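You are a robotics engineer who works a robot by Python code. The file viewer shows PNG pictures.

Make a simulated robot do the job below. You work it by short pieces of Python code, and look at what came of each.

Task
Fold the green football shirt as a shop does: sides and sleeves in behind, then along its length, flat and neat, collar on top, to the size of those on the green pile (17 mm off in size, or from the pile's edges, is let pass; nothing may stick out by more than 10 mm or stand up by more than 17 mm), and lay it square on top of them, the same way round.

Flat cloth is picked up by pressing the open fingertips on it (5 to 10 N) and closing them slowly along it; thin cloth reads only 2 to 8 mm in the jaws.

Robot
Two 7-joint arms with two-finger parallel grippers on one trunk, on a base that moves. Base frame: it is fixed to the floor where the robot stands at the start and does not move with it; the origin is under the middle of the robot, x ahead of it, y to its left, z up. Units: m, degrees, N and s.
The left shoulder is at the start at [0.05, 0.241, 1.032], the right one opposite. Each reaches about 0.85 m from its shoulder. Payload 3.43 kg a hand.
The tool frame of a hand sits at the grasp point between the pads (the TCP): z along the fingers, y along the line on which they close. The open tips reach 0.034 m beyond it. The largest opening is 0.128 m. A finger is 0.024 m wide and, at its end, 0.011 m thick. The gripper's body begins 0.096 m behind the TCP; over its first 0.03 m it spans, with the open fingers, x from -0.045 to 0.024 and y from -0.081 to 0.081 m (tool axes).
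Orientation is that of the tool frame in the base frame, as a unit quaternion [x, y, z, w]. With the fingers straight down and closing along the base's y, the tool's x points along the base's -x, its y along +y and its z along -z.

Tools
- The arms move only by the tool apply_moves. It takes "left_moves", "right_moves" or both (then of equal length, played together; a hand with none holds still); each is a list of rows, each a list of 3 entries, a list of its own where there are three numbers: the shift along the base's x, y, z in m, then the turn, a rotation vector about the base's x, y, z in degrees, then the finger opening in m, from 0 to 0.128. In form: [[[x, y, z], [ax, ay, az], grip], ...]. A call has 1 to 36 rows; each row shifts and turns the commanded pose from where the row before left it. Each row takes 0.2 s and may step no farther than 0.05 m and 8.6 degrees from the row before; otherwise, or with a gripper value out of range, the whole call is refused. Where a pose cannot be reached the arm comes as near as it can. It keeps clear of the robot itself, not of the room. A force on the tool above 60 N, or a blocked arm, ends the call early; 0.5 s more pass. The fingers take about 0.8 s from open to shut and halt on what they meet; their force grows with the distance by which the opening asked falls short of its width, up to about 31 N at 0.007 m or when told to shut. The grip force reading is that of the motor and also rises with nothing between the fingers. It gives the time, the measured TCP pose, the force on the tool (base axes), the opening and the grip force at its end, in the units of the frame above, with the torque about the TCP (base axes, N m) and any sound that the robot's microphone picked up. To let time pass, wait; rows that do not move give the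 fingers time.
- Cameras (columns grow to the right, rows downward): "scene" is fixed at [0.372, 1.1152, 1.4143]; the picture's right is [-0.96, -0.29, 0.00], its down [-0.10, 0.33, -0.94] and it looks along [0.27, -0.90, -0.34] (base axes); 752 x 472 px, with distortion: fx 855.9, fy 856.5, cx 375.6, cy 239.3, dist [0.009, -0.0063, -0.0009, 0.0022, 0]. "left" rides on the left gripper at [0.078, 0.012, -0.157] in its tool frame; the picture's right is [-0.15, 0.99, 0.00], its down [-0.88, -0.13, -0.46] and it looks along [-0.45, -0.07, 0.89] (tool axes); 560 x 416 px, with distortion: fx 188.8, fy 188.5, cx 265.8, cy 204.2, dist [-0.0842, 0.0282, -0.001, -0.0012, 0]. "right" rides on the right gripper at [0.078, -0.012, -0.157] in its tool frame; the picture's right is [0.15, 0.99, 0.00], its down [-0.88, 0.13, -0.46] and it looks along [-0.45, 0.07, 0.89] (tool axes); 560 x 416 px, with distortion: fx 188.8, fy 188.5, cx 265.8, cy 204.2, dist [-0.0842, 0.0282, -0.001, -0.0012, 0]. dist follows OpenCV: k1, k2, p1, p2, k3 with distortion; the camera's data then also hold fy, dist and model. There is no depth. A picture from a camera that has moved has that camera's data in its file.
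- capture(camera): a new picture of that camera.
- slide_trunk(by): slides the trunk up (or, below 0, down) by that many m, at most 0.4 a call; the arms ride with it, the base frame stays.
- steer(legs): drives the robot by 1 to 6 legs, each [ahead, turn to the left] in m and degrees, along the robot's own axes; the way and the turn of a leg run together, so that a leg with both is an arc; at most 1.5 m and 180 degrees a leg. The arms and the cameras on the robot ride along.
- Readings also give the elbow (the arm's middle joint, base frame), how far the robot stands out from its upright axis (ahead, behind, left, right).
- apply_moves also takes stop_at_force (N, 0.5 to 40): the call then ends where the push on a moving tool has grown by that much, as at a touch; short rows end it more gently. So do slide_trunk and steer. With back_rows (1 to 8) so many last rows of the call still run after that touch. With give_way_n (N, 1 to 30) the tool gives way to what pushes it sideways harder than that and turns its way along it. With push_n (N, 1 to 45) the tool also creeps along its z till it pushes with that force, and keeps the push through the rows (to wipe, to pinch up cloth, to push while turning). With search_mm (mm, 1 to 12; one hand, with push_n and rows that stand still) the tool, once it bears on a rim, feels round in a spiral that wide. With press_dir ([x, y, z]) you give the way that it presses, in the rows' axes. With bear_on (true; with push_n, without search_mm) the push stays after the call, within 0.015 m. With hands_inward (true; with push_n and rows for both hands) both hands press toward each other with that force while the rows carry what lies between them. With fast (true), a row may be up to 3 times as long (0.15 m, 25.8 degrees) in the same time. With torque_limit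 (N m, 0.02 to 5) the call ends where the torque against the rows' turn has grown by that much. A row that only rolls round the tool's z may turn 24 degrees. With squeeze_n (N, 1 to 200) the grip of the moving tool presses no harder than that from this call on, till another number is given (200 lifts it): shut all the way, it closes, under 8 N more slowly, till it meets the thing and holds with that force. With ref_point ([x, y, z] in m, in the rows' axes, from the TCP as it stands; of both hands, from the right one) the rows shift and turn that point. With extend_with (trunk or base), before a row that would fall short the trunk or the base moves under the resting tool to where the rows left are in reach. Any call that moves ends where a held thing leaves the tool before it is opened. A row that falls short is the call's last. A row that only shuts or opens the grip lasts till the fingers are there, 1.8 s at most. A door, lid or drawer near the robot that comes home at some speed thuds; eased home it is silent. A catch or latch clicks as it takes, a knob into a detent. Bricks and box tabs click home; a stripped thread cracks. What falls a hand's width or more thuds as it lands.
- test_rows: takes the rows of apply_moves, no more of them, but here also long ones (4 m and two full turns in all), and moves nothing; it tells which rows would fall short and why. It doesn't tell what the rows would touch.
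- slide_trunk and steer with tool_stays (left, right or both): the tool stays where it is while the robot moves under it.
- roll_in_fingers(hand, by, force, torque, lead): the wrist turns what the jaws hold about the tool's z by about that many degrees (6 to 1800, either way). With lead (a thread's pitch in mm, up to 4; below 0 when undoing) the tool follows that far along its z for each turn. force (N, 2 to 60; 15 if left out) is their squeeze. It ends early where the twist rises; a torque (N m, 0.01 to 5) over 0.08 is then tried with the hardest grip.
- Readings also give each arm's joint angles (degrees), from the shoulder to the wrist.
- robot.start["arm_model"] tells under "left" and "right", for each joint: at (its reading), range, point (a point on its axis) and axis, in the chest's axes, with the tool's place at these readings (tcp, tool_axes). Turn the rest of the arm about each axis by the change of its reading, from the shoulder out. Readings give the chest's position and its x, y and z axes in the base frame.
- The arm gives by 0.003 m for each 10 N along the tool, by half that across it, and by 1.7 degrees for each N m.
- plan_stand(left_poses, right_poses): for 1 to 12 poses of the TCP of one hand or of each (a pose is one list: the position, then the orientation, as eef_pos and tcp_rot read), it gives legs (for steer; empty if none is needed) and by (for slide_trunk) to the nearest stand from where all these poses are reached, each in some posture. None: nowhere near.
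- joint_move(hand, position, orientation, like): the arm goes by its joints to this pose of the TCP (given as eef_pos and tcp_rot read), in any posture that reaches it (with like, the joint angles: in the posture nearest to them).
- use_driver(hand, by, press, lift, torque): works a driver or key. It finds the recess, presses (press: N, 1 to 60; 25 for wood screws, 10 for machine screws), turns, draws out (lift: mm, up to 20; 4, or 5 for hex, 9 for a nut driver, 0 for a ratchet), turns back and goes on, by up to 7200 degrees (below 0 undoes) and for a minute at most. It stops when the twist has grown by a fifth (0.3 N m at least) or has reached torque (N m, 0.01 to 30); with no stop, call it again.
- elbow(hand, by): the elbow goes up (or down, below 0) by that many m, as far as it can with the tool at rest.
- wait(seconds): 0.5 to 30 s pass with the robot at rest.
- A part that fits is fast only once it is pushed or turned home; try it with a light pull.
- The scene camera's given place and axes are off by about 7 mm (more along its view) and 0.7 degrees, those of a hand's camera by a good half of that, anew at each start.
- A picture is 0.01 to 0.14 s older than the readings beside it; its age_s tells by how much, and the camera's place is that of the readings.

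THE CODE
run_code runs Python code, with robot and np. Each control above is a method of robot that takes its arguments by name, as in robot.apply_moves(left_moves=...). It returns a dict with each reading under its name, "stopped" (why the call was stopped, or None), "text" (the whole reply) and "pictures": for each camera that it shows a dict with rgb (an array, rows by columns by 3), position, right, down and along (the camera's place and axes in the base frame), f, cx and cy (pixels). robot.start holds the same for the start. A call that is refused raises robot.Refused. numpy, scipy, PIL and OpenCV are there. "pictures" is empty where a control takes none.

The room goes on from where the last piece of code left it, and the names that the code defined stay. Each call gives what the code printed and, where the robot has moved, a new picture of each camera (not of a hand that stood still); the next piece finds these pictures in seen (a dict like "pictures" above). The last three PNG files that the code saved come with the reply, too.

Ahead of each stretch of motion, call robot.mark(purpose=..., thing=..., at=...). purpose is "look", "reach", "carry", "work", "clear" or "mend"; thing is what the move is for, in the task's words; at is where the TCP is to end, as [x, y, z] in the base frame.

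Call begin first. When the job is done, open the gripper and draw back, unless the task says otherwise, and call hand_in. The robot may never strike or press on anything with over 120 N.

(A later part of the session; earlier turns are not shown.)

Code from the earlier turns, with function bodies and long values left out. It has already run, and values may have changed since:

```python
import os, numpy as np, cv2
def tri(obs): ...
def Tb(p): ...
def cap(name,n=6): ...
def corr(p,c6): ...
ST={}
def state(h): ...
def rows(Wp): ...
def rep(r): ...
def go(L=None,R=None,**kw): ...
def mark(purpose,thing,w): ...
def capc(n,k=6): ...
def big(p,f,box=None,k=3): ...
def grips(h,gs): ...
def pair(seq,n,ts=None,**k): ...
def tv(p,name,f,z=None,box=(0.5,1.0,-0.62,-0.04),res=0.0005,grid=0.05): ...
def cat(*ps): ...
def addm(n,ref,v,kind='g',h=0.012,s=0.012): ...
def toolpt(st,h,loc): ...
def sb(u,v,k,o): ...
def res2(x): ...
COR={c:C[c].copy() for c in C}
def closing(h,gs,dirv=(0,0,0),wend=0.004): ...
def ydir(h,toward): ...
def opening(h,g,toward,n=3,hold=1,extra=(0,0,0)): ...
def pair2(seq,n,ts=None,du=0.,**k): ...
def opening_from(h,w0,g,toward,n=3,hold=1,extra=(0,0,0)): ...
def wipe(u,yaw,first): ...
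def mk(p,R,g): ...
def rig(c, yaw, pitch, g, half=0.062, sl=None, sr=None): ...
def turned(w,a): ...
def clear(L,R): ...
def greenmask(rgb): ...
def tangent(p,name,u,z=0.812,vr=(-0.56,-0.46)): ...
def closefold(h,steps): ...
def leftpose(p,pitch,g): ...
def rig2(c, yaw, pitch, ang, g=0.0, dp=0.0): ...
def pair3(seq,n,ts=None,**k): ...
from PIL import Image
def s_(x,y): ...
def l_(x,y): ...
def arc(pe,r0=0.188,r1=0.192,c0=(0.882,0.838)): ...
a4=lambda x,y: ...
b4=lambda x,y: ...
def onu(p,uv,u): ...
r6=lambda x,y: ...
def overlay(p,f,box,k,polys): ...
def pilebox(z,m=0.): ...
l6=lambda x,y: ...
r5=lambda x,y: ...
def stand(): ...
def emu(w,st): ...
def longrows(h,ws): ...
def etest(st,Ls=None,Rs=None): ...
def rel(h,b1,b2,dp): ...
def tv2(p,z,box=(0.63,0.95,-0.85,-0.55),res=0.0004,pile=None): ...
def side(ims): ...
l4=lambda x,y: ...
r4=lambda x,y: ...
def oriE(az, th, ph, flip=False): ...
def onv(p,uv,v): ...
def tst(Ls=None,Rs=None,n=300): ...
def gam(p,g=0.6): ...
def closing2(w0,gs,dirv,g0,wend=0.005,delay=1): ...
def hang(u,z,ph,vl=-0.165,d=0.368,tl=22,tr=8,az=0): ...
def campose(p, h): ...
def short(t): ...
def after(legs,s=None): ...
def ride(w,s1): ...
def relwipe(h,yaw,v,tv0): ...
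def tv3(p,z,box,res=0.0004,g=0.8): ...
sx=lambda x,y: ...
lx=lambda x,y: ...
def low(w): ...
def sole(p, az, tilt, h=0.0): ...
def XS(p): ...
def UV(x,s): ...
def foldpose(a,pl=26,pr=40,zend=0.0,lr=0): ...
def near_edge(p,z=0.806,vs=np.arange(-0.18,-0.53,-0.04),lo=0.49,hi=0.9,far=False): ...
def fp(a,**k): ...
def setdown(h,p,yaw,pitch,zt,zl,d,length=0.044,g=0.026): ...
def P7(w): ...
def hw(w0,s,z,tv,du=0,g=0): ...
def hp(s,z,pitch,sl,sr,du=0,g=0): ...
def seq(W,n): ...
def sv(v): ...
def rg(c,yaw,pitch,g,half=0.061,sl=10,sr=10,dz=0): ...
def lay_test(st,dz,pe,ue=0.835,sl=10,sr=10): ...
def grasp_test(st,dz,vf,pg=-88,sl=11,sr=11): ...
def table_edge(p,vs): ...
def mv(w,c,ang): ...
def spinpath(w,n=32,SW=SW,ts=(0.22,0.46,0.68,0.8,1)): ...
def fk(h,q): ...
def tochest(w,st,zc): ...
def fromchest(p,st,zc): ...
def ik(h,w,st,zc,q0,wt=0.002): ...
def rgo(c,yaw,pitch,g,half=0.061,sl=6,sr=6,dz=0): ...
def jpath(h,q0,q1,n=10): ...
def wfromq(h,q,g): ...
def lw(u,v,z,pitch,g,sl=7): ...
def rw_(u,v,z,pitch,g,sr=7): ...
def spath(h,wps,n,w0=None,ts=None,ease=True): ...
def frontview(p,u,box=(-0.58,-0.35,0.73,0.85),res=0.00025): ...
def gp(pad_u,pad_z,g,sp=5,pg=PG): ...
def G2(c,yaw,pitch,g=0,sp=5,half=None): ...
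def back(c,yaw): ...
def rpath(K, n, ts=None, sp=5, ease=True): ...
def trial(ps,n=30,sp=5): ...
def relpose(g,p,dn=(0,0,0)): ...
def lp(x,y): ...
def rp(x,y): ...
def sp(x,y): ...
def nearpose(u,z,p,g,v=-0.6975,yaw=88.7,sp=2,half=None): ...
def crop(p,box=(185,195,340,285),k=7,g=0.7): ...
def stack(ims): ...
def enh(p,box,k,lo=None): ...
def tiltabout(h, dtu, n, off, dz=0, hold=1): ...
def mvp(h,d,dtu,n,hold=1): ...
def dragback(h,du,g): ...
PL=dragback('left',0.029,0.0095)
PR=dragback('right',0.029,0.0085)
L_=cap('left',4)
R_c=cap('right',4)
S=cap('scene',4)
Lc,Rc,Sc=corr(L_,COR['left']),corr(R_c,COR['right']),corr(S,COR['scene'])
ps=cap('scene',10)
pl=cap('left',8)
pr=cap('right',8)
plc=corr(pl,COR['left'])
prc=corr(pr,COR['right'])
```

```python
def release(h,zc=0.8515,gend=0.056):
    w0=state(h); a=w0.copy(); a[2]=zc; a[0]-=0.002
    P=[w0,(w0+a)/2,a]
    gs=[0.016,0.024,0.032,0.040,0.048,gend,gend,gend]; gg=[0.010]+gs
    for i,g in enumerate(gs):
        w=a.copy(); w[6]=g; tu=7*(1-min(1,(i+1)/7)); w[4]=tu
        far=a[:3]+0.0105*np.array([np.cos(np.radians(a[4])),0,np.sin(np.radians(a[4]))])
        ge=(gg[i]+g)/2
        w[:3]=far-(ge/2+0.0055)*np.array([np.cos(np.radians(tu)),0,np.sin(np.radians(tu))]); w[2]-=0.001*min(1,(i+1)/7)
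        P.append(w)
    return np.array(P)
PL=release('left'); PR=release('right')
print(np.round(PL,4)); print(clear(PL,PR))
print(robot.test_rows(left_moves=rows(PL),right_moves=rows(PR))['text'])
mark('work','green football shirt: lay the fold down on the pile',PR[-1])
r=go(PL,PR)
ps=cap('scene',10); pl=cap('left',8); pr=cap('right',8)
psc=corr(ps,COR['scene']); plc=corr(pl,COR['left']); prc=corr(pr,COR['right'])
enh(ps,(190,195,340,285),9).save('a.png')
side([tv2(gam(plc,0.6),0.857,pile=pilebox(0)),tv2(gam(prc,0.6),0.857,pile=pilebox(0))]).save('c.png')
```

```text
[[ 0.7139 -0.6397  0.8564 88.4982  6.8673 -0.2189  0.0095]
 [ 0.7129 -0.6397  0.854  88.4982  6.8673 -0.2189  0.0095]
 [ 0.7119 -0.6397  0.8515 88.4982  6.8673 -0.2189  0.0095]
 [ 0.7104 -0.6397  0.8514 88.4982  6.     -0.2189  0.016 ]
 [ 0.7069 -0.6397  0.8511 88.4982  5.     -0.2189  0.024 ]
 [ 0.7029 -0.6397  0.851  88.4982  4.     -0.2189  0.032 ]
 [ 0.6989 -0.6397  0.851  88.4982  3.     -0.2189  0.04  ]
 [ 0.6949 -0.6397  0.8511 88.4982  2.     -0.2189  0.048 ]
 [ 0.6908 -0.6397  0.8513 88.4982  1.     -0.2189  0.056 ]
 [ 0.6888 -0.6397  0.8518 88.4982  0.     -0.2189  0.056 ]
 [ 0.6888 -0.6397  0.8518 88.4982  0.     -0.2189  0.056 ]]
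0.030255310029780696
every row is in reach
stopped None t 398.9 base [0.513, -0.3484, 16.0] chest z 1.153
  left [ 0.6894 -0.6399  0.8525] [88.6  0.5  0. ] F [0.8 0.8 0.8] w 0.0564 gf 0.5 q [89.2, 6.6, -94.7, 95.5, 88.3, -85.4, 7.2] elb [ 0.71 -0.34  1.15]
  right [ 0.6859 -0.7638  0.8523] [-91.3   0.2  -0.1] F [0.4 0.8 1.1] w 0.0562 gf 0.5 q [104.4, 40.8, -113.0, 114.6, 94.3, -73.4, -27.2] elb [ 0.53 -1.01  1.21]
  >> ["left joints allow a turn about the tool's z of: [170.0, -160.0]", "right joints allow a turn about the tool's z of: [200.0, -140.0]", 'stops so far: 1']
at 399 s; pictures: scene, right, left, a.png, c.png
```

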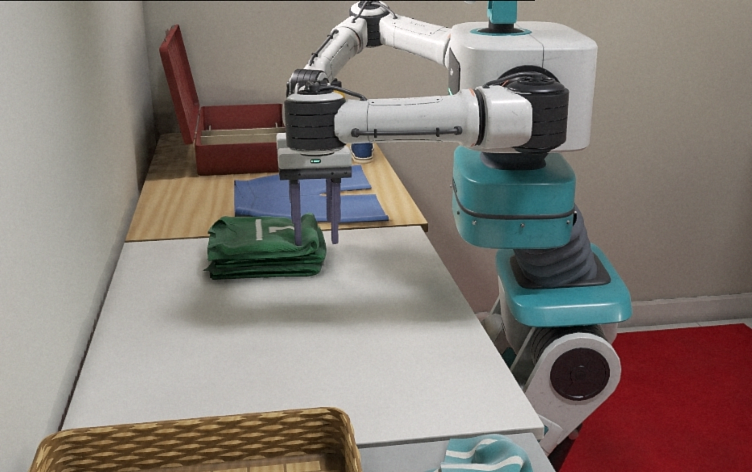

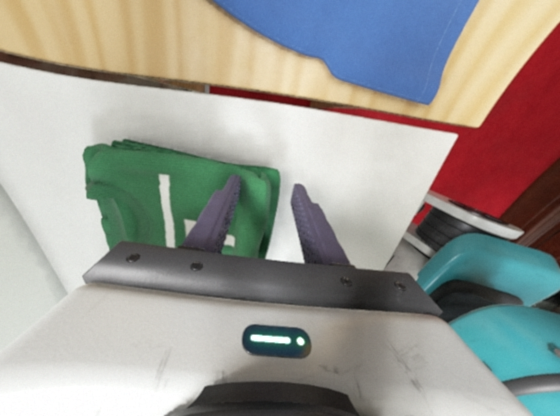

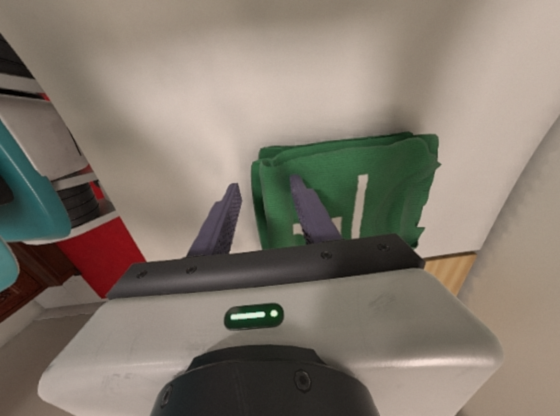

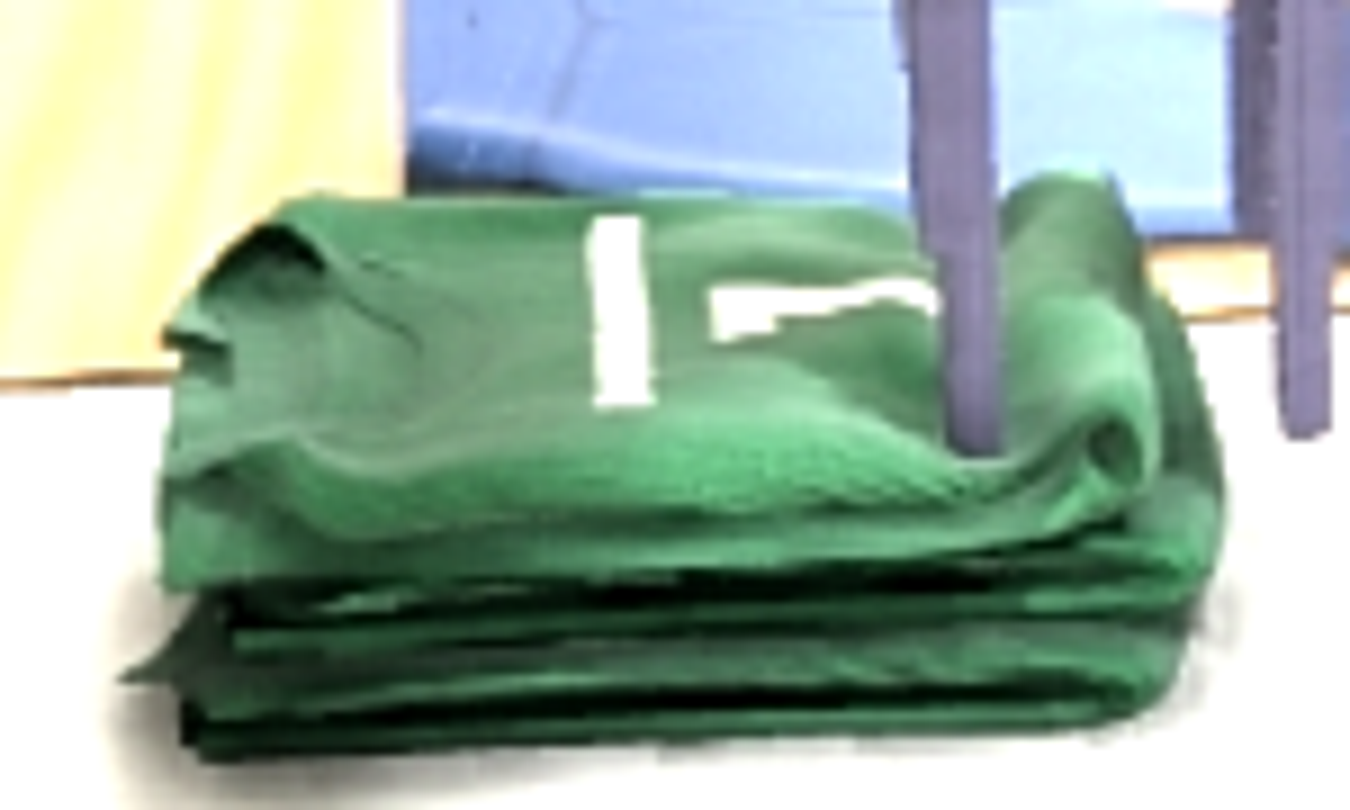

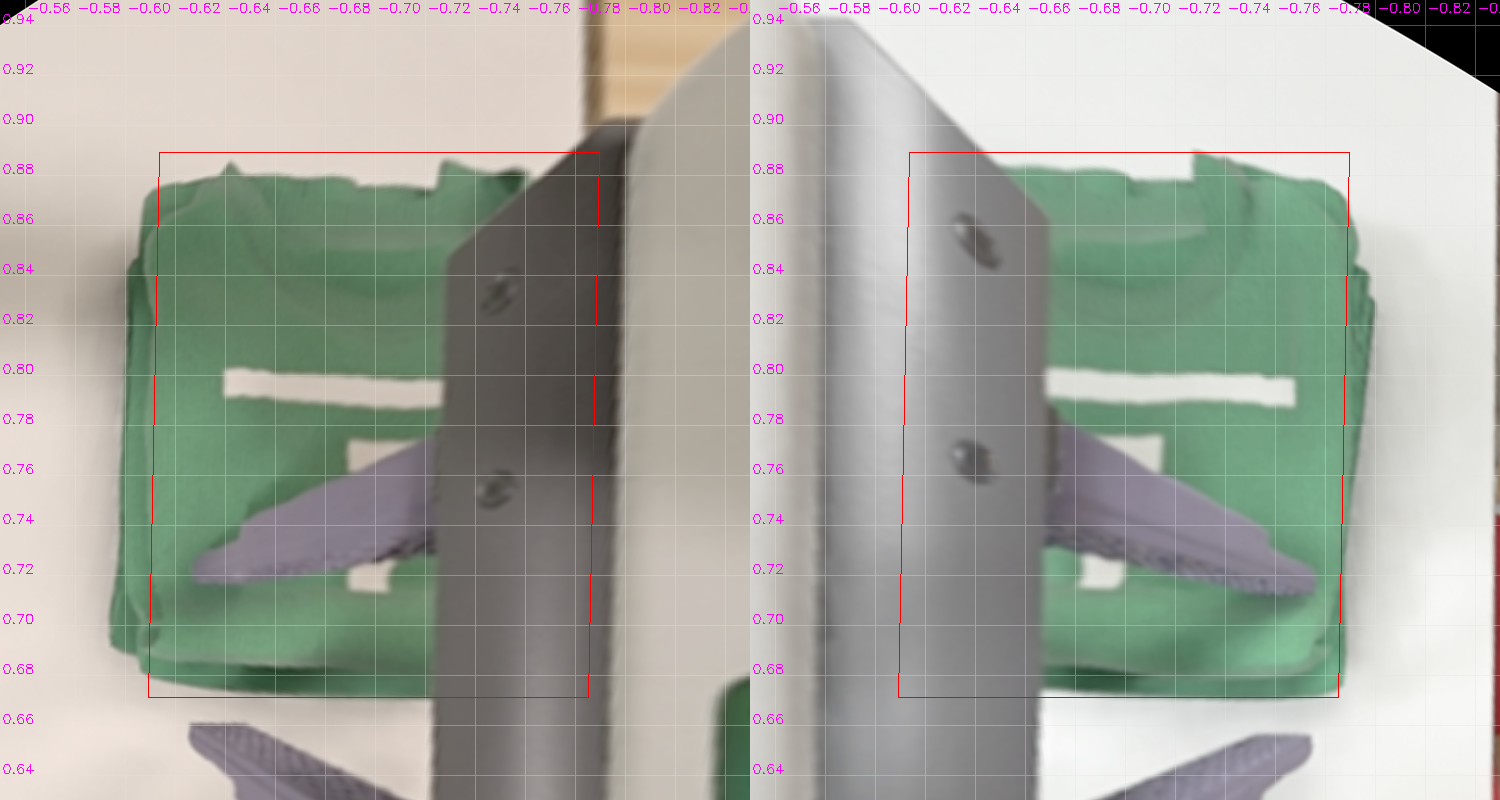

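```python
def upclose(h,u,z=0.885):
    w0=state(h); a=w0.copy(); a[2]=0.874; b=w0.copy(); b[2]=z; b[0]=u; b[4]=0; b[5]=0; b[6]=0.0
    P=spath(h,[a,b],7,ts=[0.5,1]); P[:,6]=[0.056,0.056,0.056,0.056,0.045,0.025,0.008,0.002]
    return P
PL=upclose('left',0.693); PR=upclose('right',0.690)
print(np.round(PL,4)); print(clear(PL,PR))
mark('reach','green football shirt: the fold',PR[-1])
r=go(PL,PR)
def look():
    global ps,pl,pr,psc,plc,prc
    ps=cap('scene',10); pl=cap('left',8); pr=cap('right',8)
    psc=corr(ps,COR['scene']); plc=corr(pl,COR['left']); prc=corr(pr,COR['right'])
    enh(ps,(190,195,340,285),9).save('a.png')
    side([tv2(gam(plc,0.6),0.857,pile=pilebox(0)),tv2(gam(prc,0.6),0.857,pile=pilebox(0))]).save('c.png')
look()
```

```text
[[ 0.6894 -0.6399  0.8525 88.6234  0.5106  0.0455  0.056 ]
 [ 0.6894 -0.6399  0.8549 88.6234  0.5106  0.0455  0.056 ]
 [ 0.6894 -0.6399  0.8616 88.6234  0.5106  0.0455  0.056 ]
 [ 0.6894 -0.6399  0.8704 88.6234  0.5106  0.0455  0.056 ]
 [ 0.6897 -0.6399  0.8771 88.6234  0.398   0.0355  0.045 ]
 [ 0.6912 -0.6399  0.8821 88.6234  0.1829  0.0163  0.025 ]
 [ 0.6925 -0.6399  0.8844 88.6234  0.0456  0.0041  0.008 ]
 [ 0.693  -0.6399  0.885  88.6234 -0.      0.      0.002 ]]
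0.02936722381556836
stopped None t 400.6 base [0.5129, -0.3484, 16.0] chest z 1.152
  left [ 0.6926 -0.6405  0.8846] [88.6 -0.5 -0. ] F [-1.3  1.   0. ] w 0.0 gf 22.8 q [92.5, 6.7, -92.3, 94.2, 92.9, -87.8, 5.5] elb [ 0.71 -0.34  1.16]
  right [ 0.689  -0.7644  0.8845] [-91.3  -0.6  -0.3] F [-2.   0.4  0.8] w 0.0 gf 24.4 q [107.9, 40.6, -110.9, 113.2, 99.5, -77.1, -29.2] elb [ 0.53 -1.    1.22]
  >> ["left joints allow a turn about the tool's z of: [170.0, -170.0]", "right joints allow a turn about the tool's z of: [210.0, -140.0]", 'stops so far: 1']
at 401 s; pictures: scene, right, left, a.png, c.png
```

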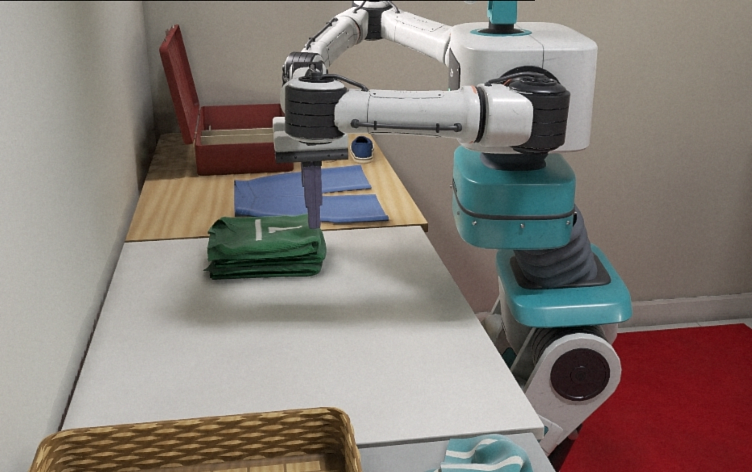

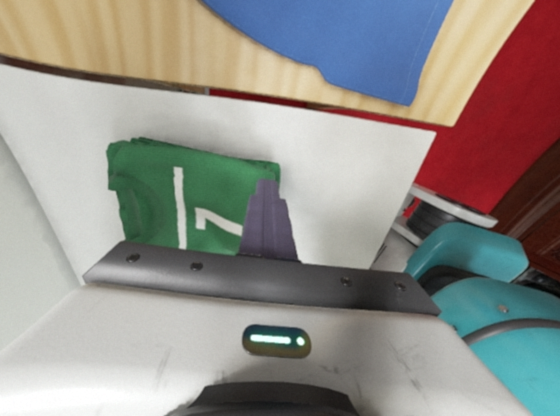

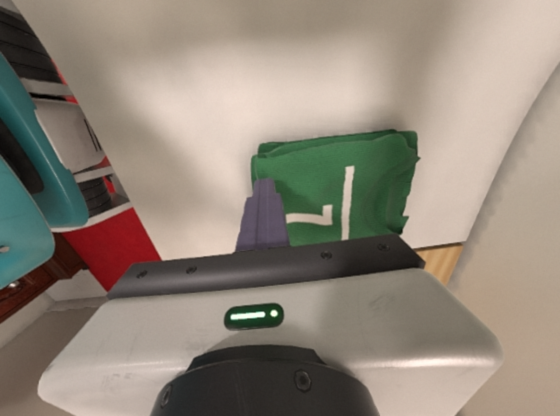

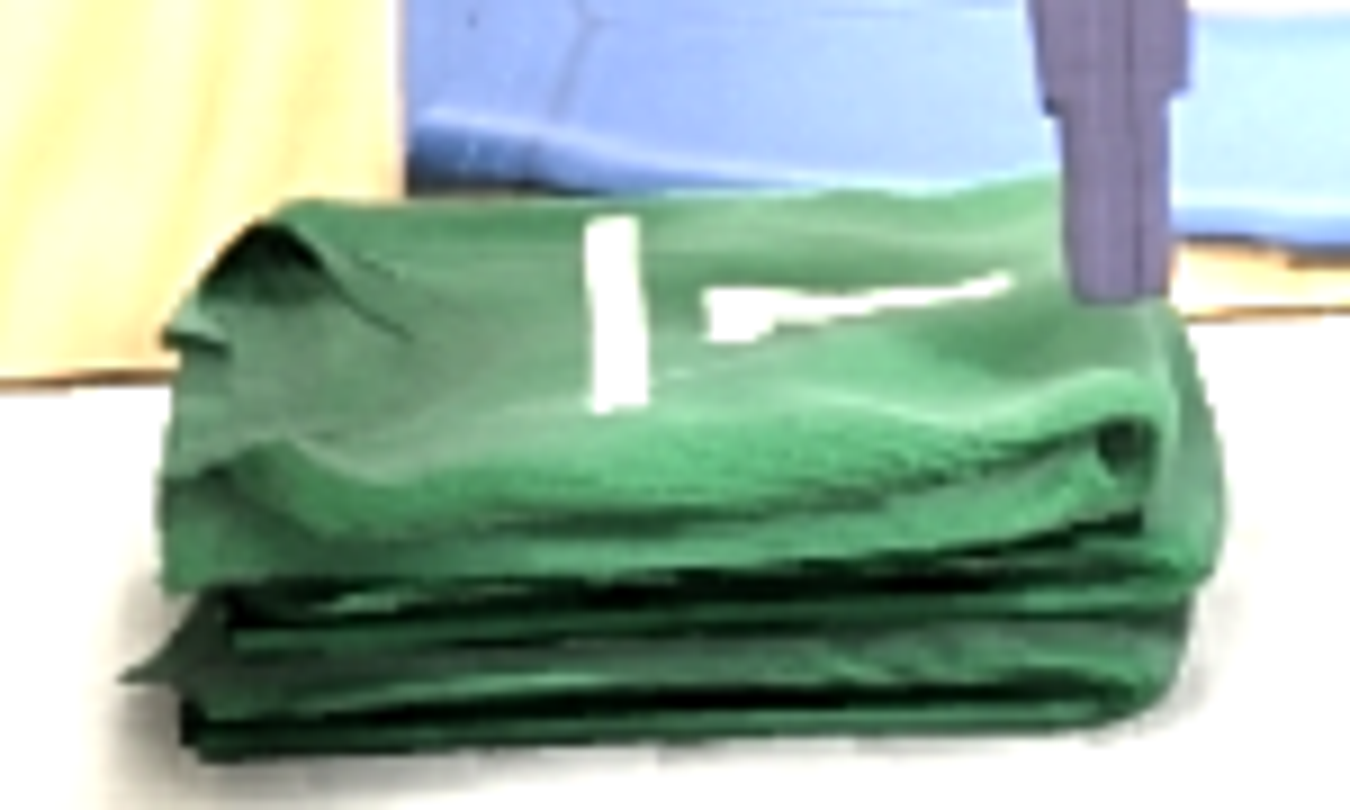

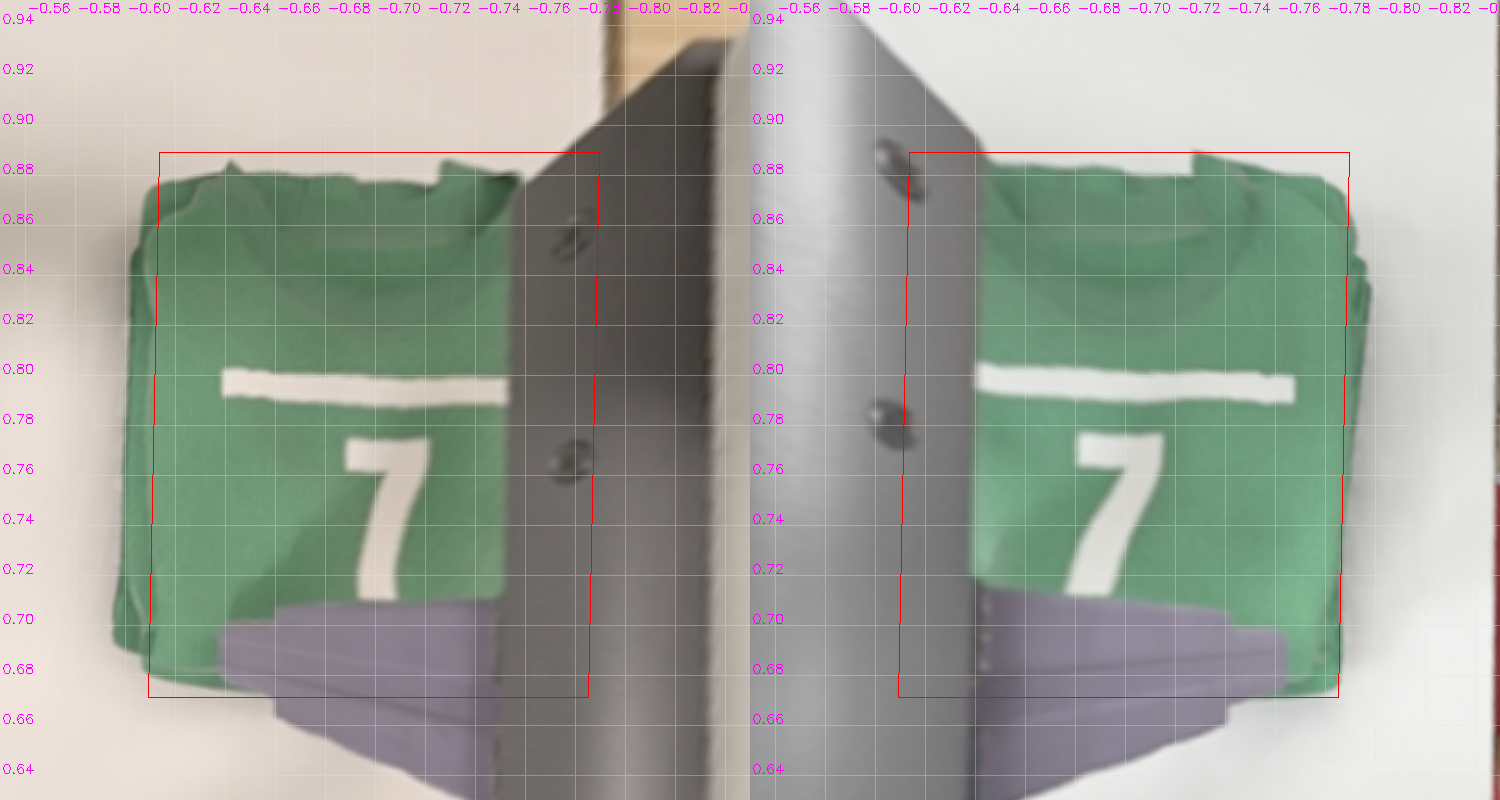

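```python
def down(h,u,z,n=7,hold=2,v=None):
    w0=state(h); b=w0.copy(); b[0]=u; b[2]=z; b[4]=0; b[5]=0
    if v is not None: b[1]=v
    P=spath(h,[b],n); return np.vstack([P]+[P[-1:]]*hold)
PL=down('left',0.690,0.847); PR=down('right',0.687,0.847)
mark('work','green football shirt: press the fold flat',PR[-1])
r=go(PL,PR); look()
```

```text
stopped None t 402.5 base [0.5129, -0.3484, 16.0] chest z 1.1522
  left [ 0.6894 -0.6408  0.8498] [88.6  0.2 -0.1] F [-0.8 -0.4  6.4] w 0.0 gf 22.2 q [89.2, 6.4, -95.0, 95.0, 88.5, -84.9, 6.8] elb [ 0.71 -0.34  1.15]
  right [ 0.688  -0.7639  0.8502] [-91.3   0.3   0.2] F [-2.2 -0.4  7.3] w 0.0 gf 24.1 q [103.8, 41.0, -112.7, 114.0, 94.1, -73.2, -27.8] elb [ 0.53 -1.01  1.2 ]
  >> ["left joints allow a turn about the tool's z of: [170.0, -170.0]", "right joints allow a turn about the tool's z of: [200.0, -140.0]", 'stops so far: 1']
at 403 s; pictures: scene, right, left, a.png, c.png
```

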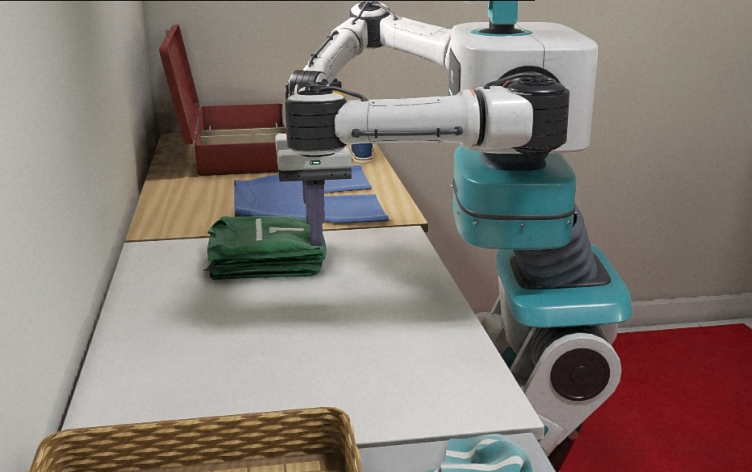

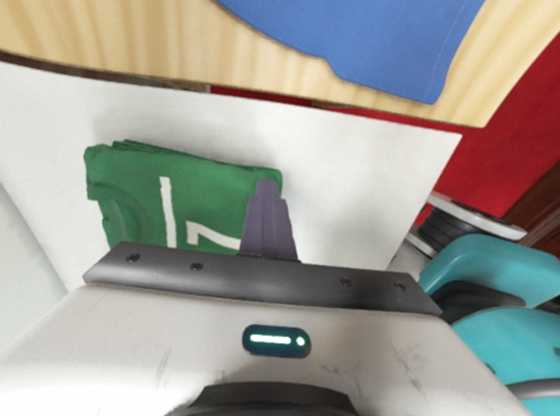

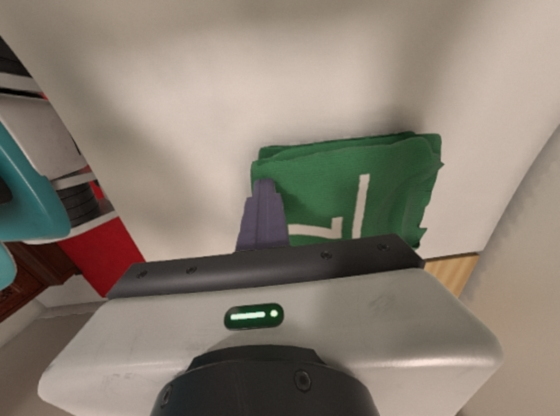

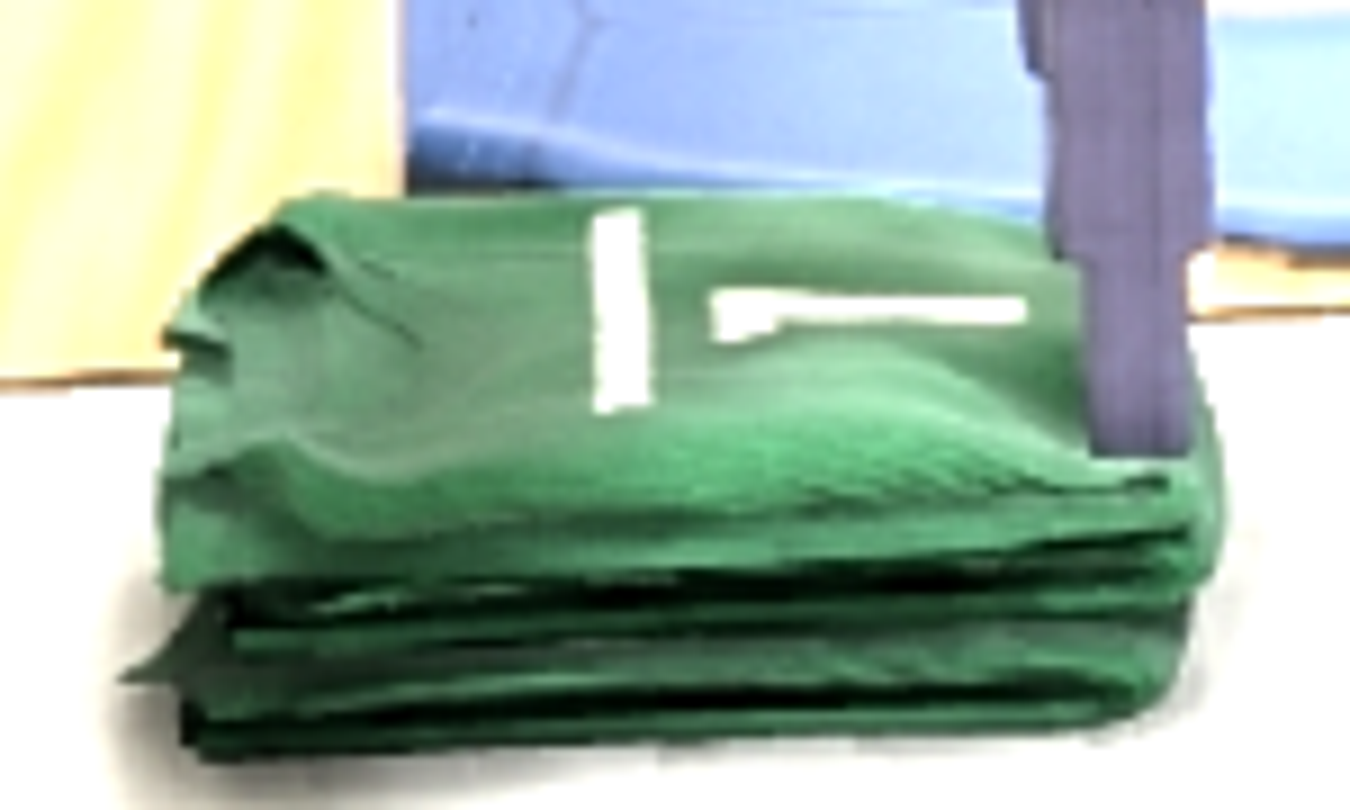

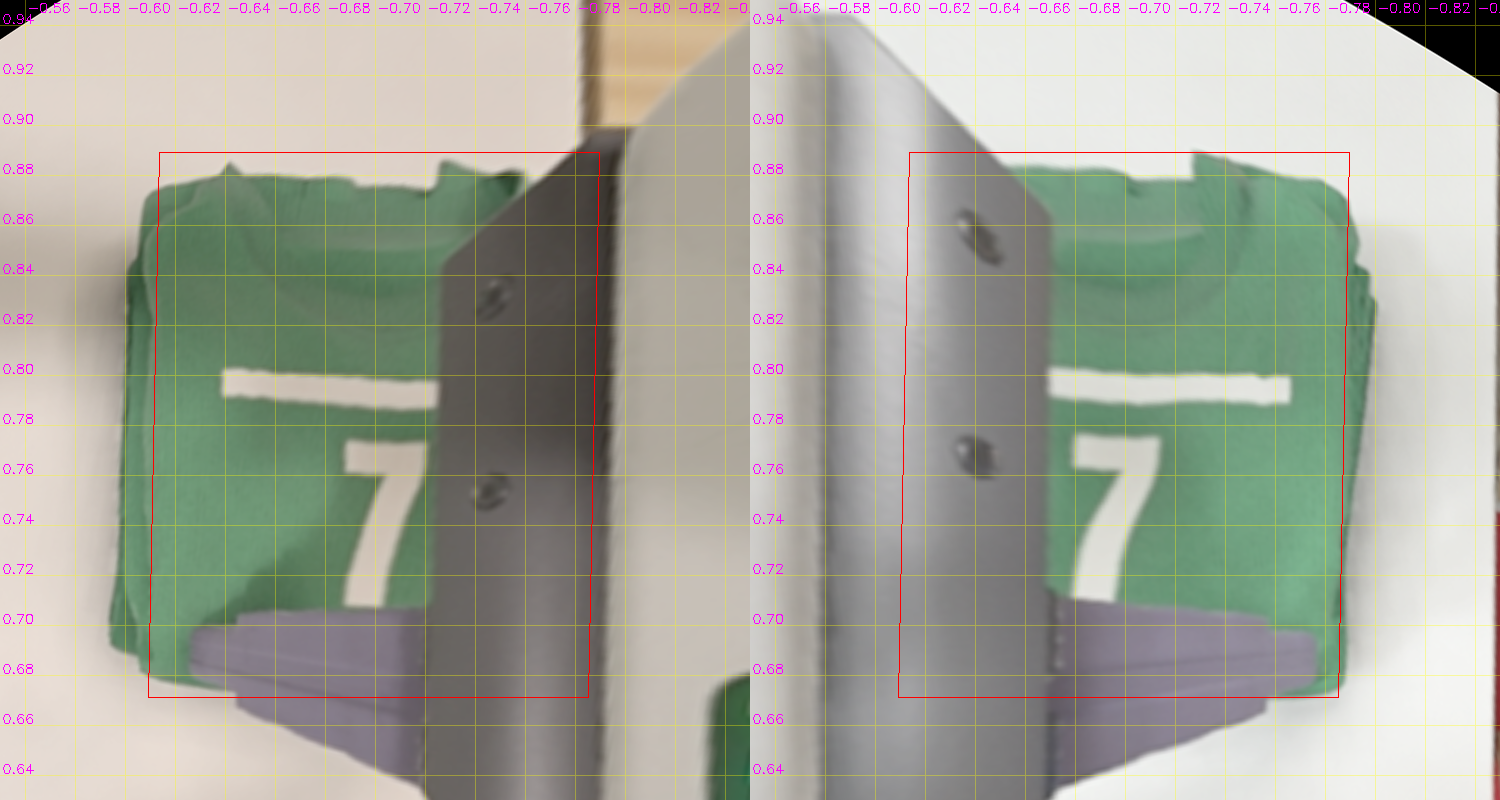

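```python
def firm_up(h,u,z=0.89,v=None,dz=0.002):
    w0=state(h); a=w0.copy(); a[2]-=dz
    b=w0.copy(); b[2]=0.880; b[0]+=0.002*np.sign(u-w0[0]); c=w0.copy(); c[0]=u; c[2]=z
    if v is not None: c[1]=v
    return cat(np.array([w0,a,a,a,a]),spath(h,[b,c],9,w0=a))
PL=firm_up('left',0.745); PR=firm_up('right',0.742)
mark('work','green football shirt: press the fold flat',PR[-1])
r=go(PL,PR); look()
```

```text
stopped None t 405.5 base [0.5129, -0.3484, 16.0] chest z 1.1526
  left [ 0.7458 -0.6405  0.8866] [88.6 -0.   0. ] F [-1.4  0.6  0.6] w 0.0 gf 22.6 q [92.4, 6.4, -92.3, 84.2, 92.6, -88.2, -4.2] elb [ 0.71 -0.34  1.16]
  right [ 0.7408 -0.7645  0.8869] [-91.3  -0.1   0.1] F [-1.1 -0.5 -0.4] w 0.0 gf 24.0 q [105.7, 35.8, -109.6, 101.3, 100.8, -77.6, -36.1] elb [ 0.55 -0.99  1.22]
  >> ["left joints allow a turn about the tool's z of: [160.0, -180.0]", "right joints allow a turn about the tool's z of: [220.0, -130.0]", 'stops so far: 1']
at 406 s; pictures: scene, right, left, a.png, c.png
```

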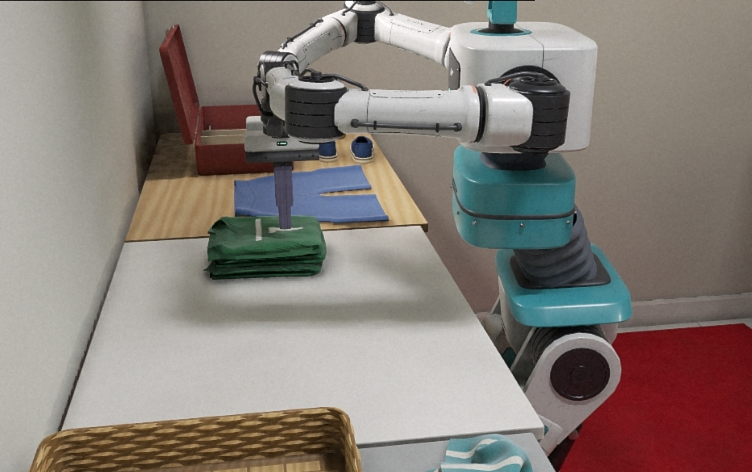

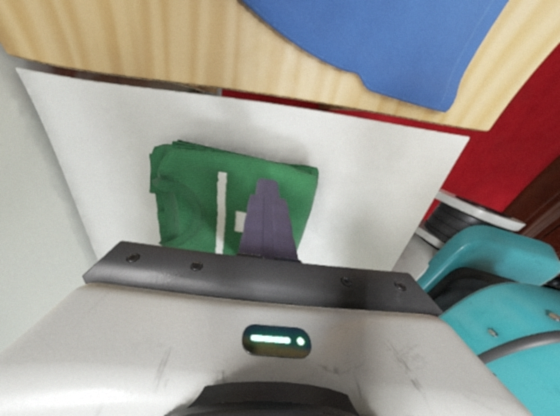

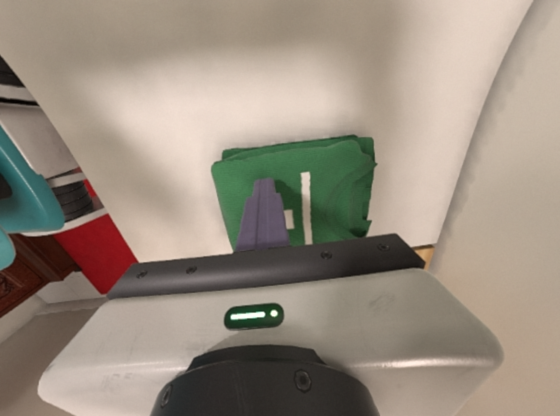

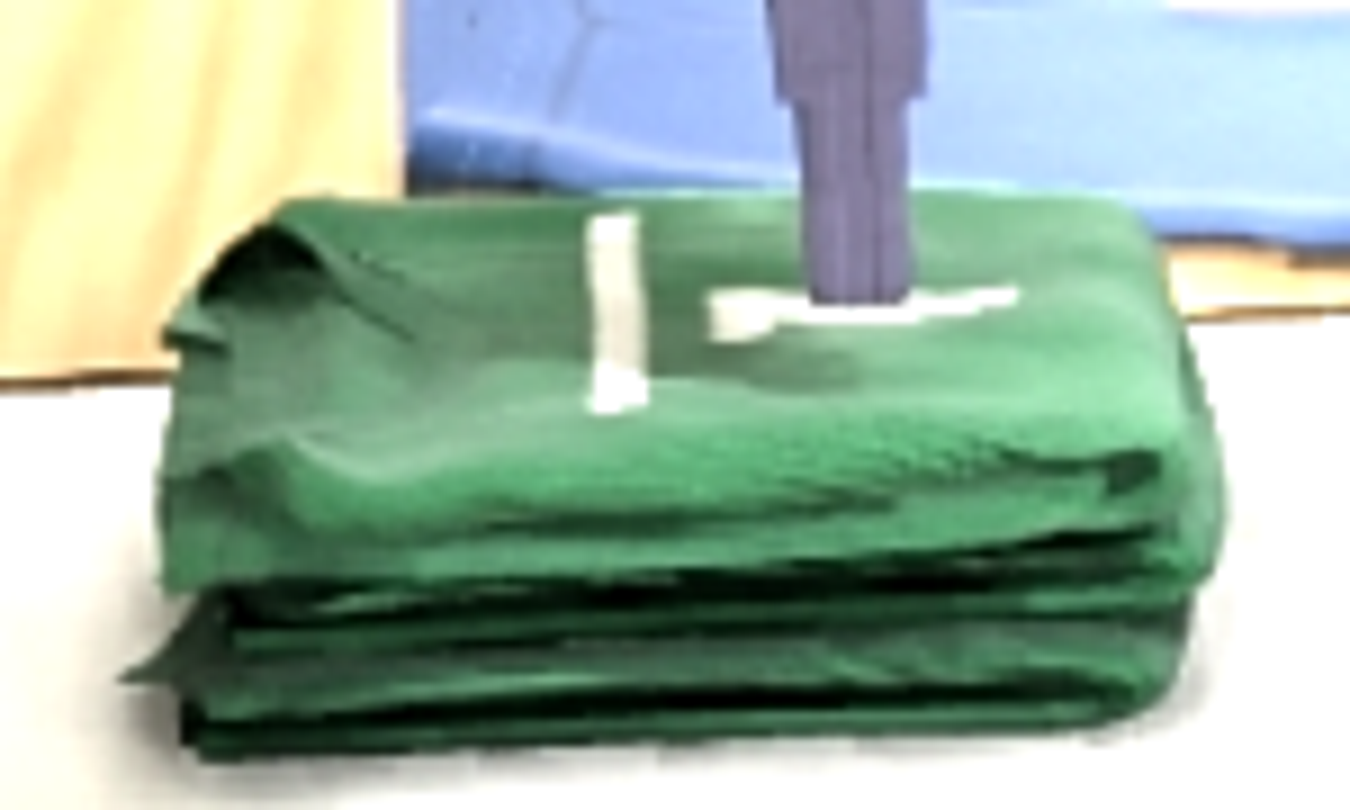

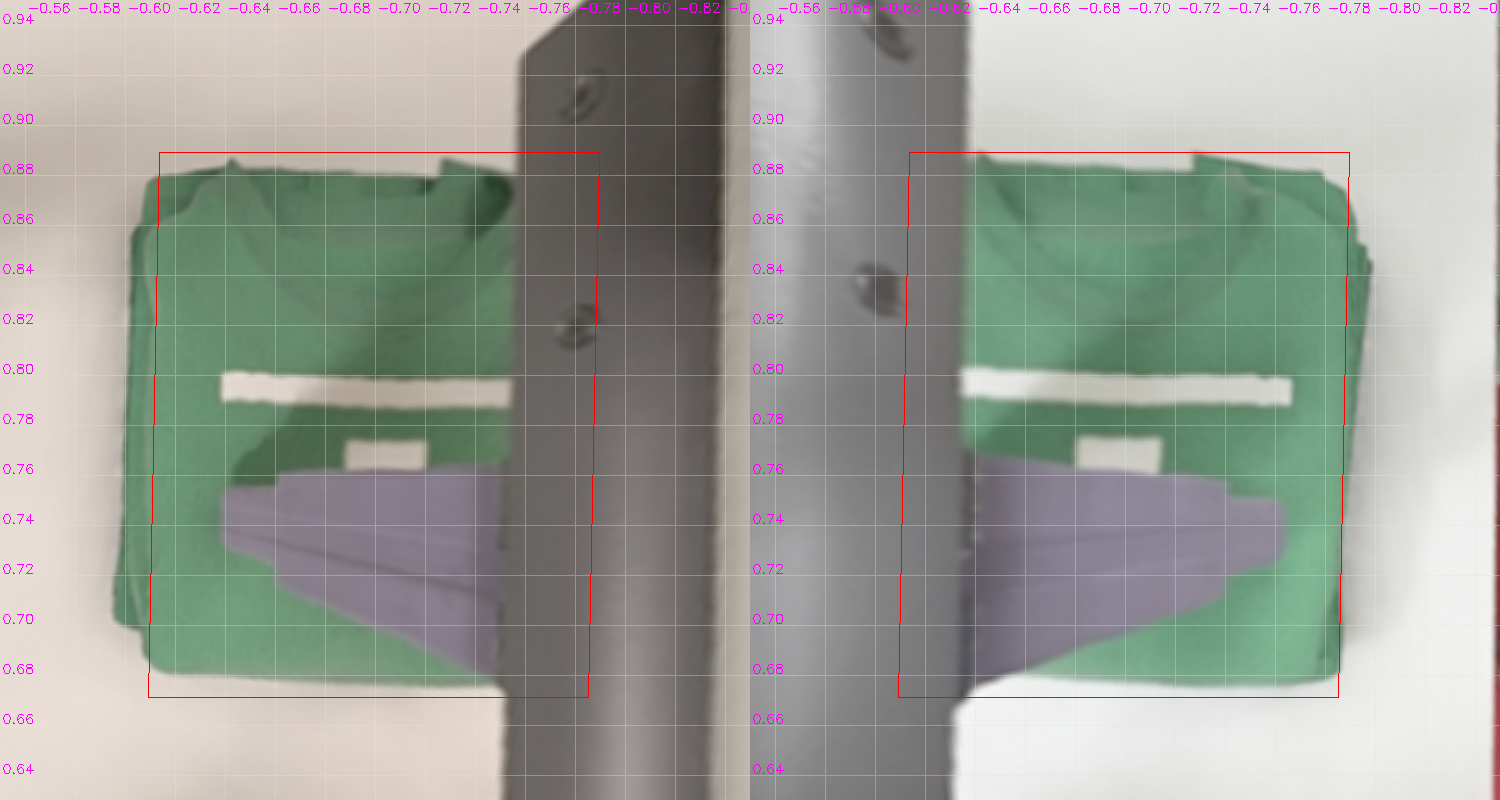

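```python
ps=cap('scene',16); pl=cap('left',16); pr=cap('right',16)
psc=corr(ps,COR['scene']); plc=corr(pl,COR['left']); prc=corr(pr,COR['right'])
enh(pl,(300,125,390,245),8).save('a.png'); enh(pr,(140,135,230,255),8).save('b.png'); enh(ps,(200,208,260,268),16).save('c.png')
```

```text
at 406 s; pictures: a.png, b.png, c.png
```

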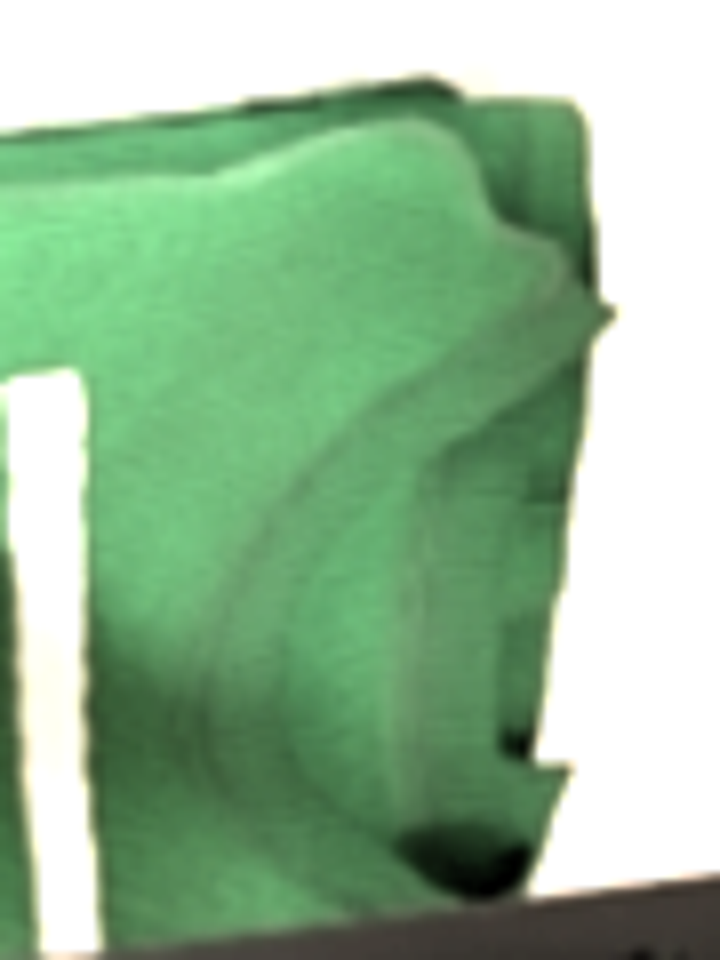

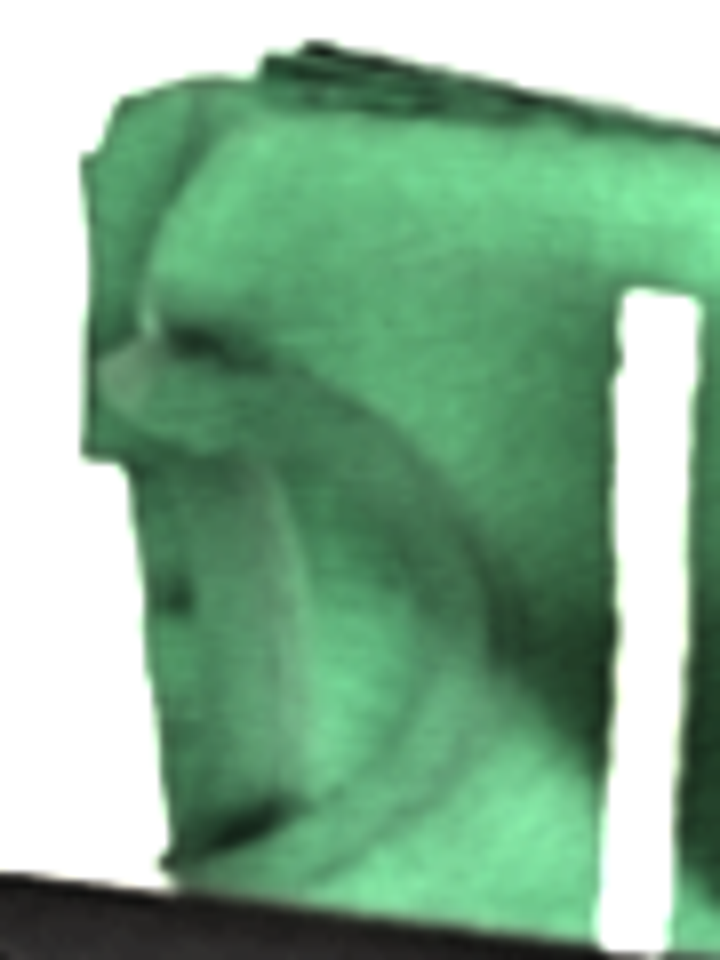

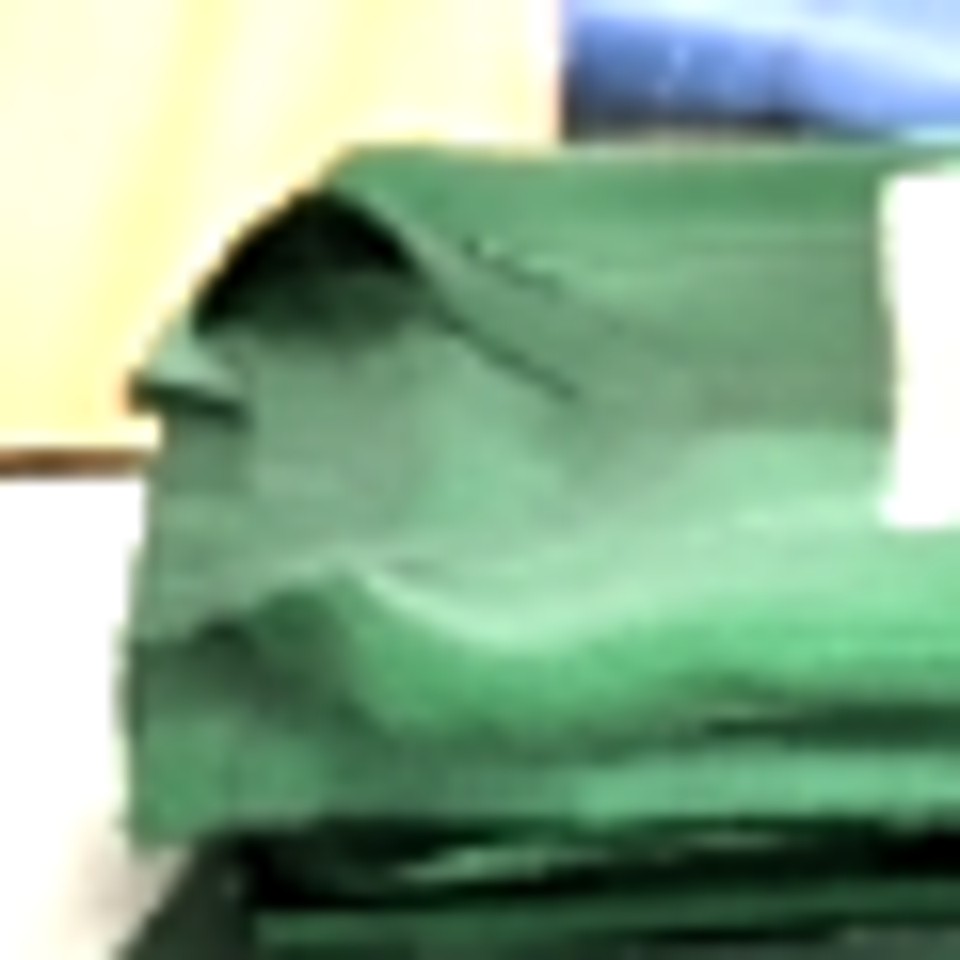

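```python
def T3(*obs):
    X,e=tri([(p,np.array(uv,float)) for p,uv in obs]); return np.round(Tb(X),4),e
S=lambda x,y:(200+x/16-0.5,208+y/16-0.5)
Lc=lambda x,y:(300+x/8-0.5,125+y/8-0.5)
Rc=lambda x,y:(140+x/8-0.5,135+y/8-0.5)
print('bar R',T3((psc,S(880,178)),(prc,Rc(622,288))))
print('bar L',T3((psc,S(882,525)),(plc,Lc(82,370))))
print('notch R',T3((psc,S(125,385)),(prc,Rc(85,460)),(plc,Lc(572,768))))
print('neck L',T3((prc,Rc(160,865)),(plc,Lc(615,313))))
for q in [(150,370),(180,400),(200,440),(160,330),(200,380)]:
    print('arch R',q,T3((psc,S(330,180)),(prc,Rc(*q))))
print('shoulder top',T3((psc,S(350,148)),(prc,Rc(160,250))))
print('left curl',T3((psc,S(330,570)),(plc,Lc(490,215))),T3((psc,S(230,625)),(plc,Lc(555,250))))
print('hem L',T3((psc,S(135,835)),(plc,Lc(578,100))))
```

```text
bar R (array([ 0.7996, -0.7679,  0.8595]), [array([0.4, 0.1]), array([-0.6, -0.1])])
bar L (array([ 0.8023, -0.6364,  0.8628]), [array([0.7, 0.1]), array([ 1.1, -0. ])])
notch R (array([ 0.8896, -0.7277,  0.854 ]), [array([ 0.9, -0.7]), array([ 0.1, -1.1]), array([ 1.1, -1.4])])
neck L (array([ 0.8873, -0.6427,  0.8566]), [array([ 0.6, -0.1]), array([0.7, 0. ])])
arch R (150, 370) (array([ 0.8668, -0.7505,  0.8696]), [array([-0.3, -0.1]), array([0.5, 0. ])])
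arch R (180, 400) (array([ 0.8649, -0.7462,  0.8701]), [array([0.7, 0.3]), array([-1.3, -0.1])])
arch R (200, 440) (array([ 0.8634, -0.7404,  0.8714]), [array([1.4, 0.6]), array([-2.6, -0.1])])
arch R (160, 330) (array([ 0.8664, -0.7561,  0.8674]), [array([0., 0.]), array([-0.1, -0. ])])
arch R (200, 380) (array([ 0.8637, -0.749 ,  0.8685]), [array([1.4, 0.6]), array([-2.6, -0.1])])
shoulder top (array([ 0.8644, -0.7686,  0.8673]), [array([-0.1, -0.1]), array([0.3, 0. ])])
left curl (array([ 0.8635, -0.6219,  0.866 ]), [array([1.1, 0.5]), array([1.9, 0.2])]) (array([ 0.8765, -0.631 ,  0.8573]), [array([0.4, 0.2]), array([0.7, 0.1])])
hem L (array([ 0.8879, -0.6127,  0.8397]), [array([0.4, 0.2]), array([0.7, 0.1])])
at 406 s; pictures: none, as the robot has not moved
```

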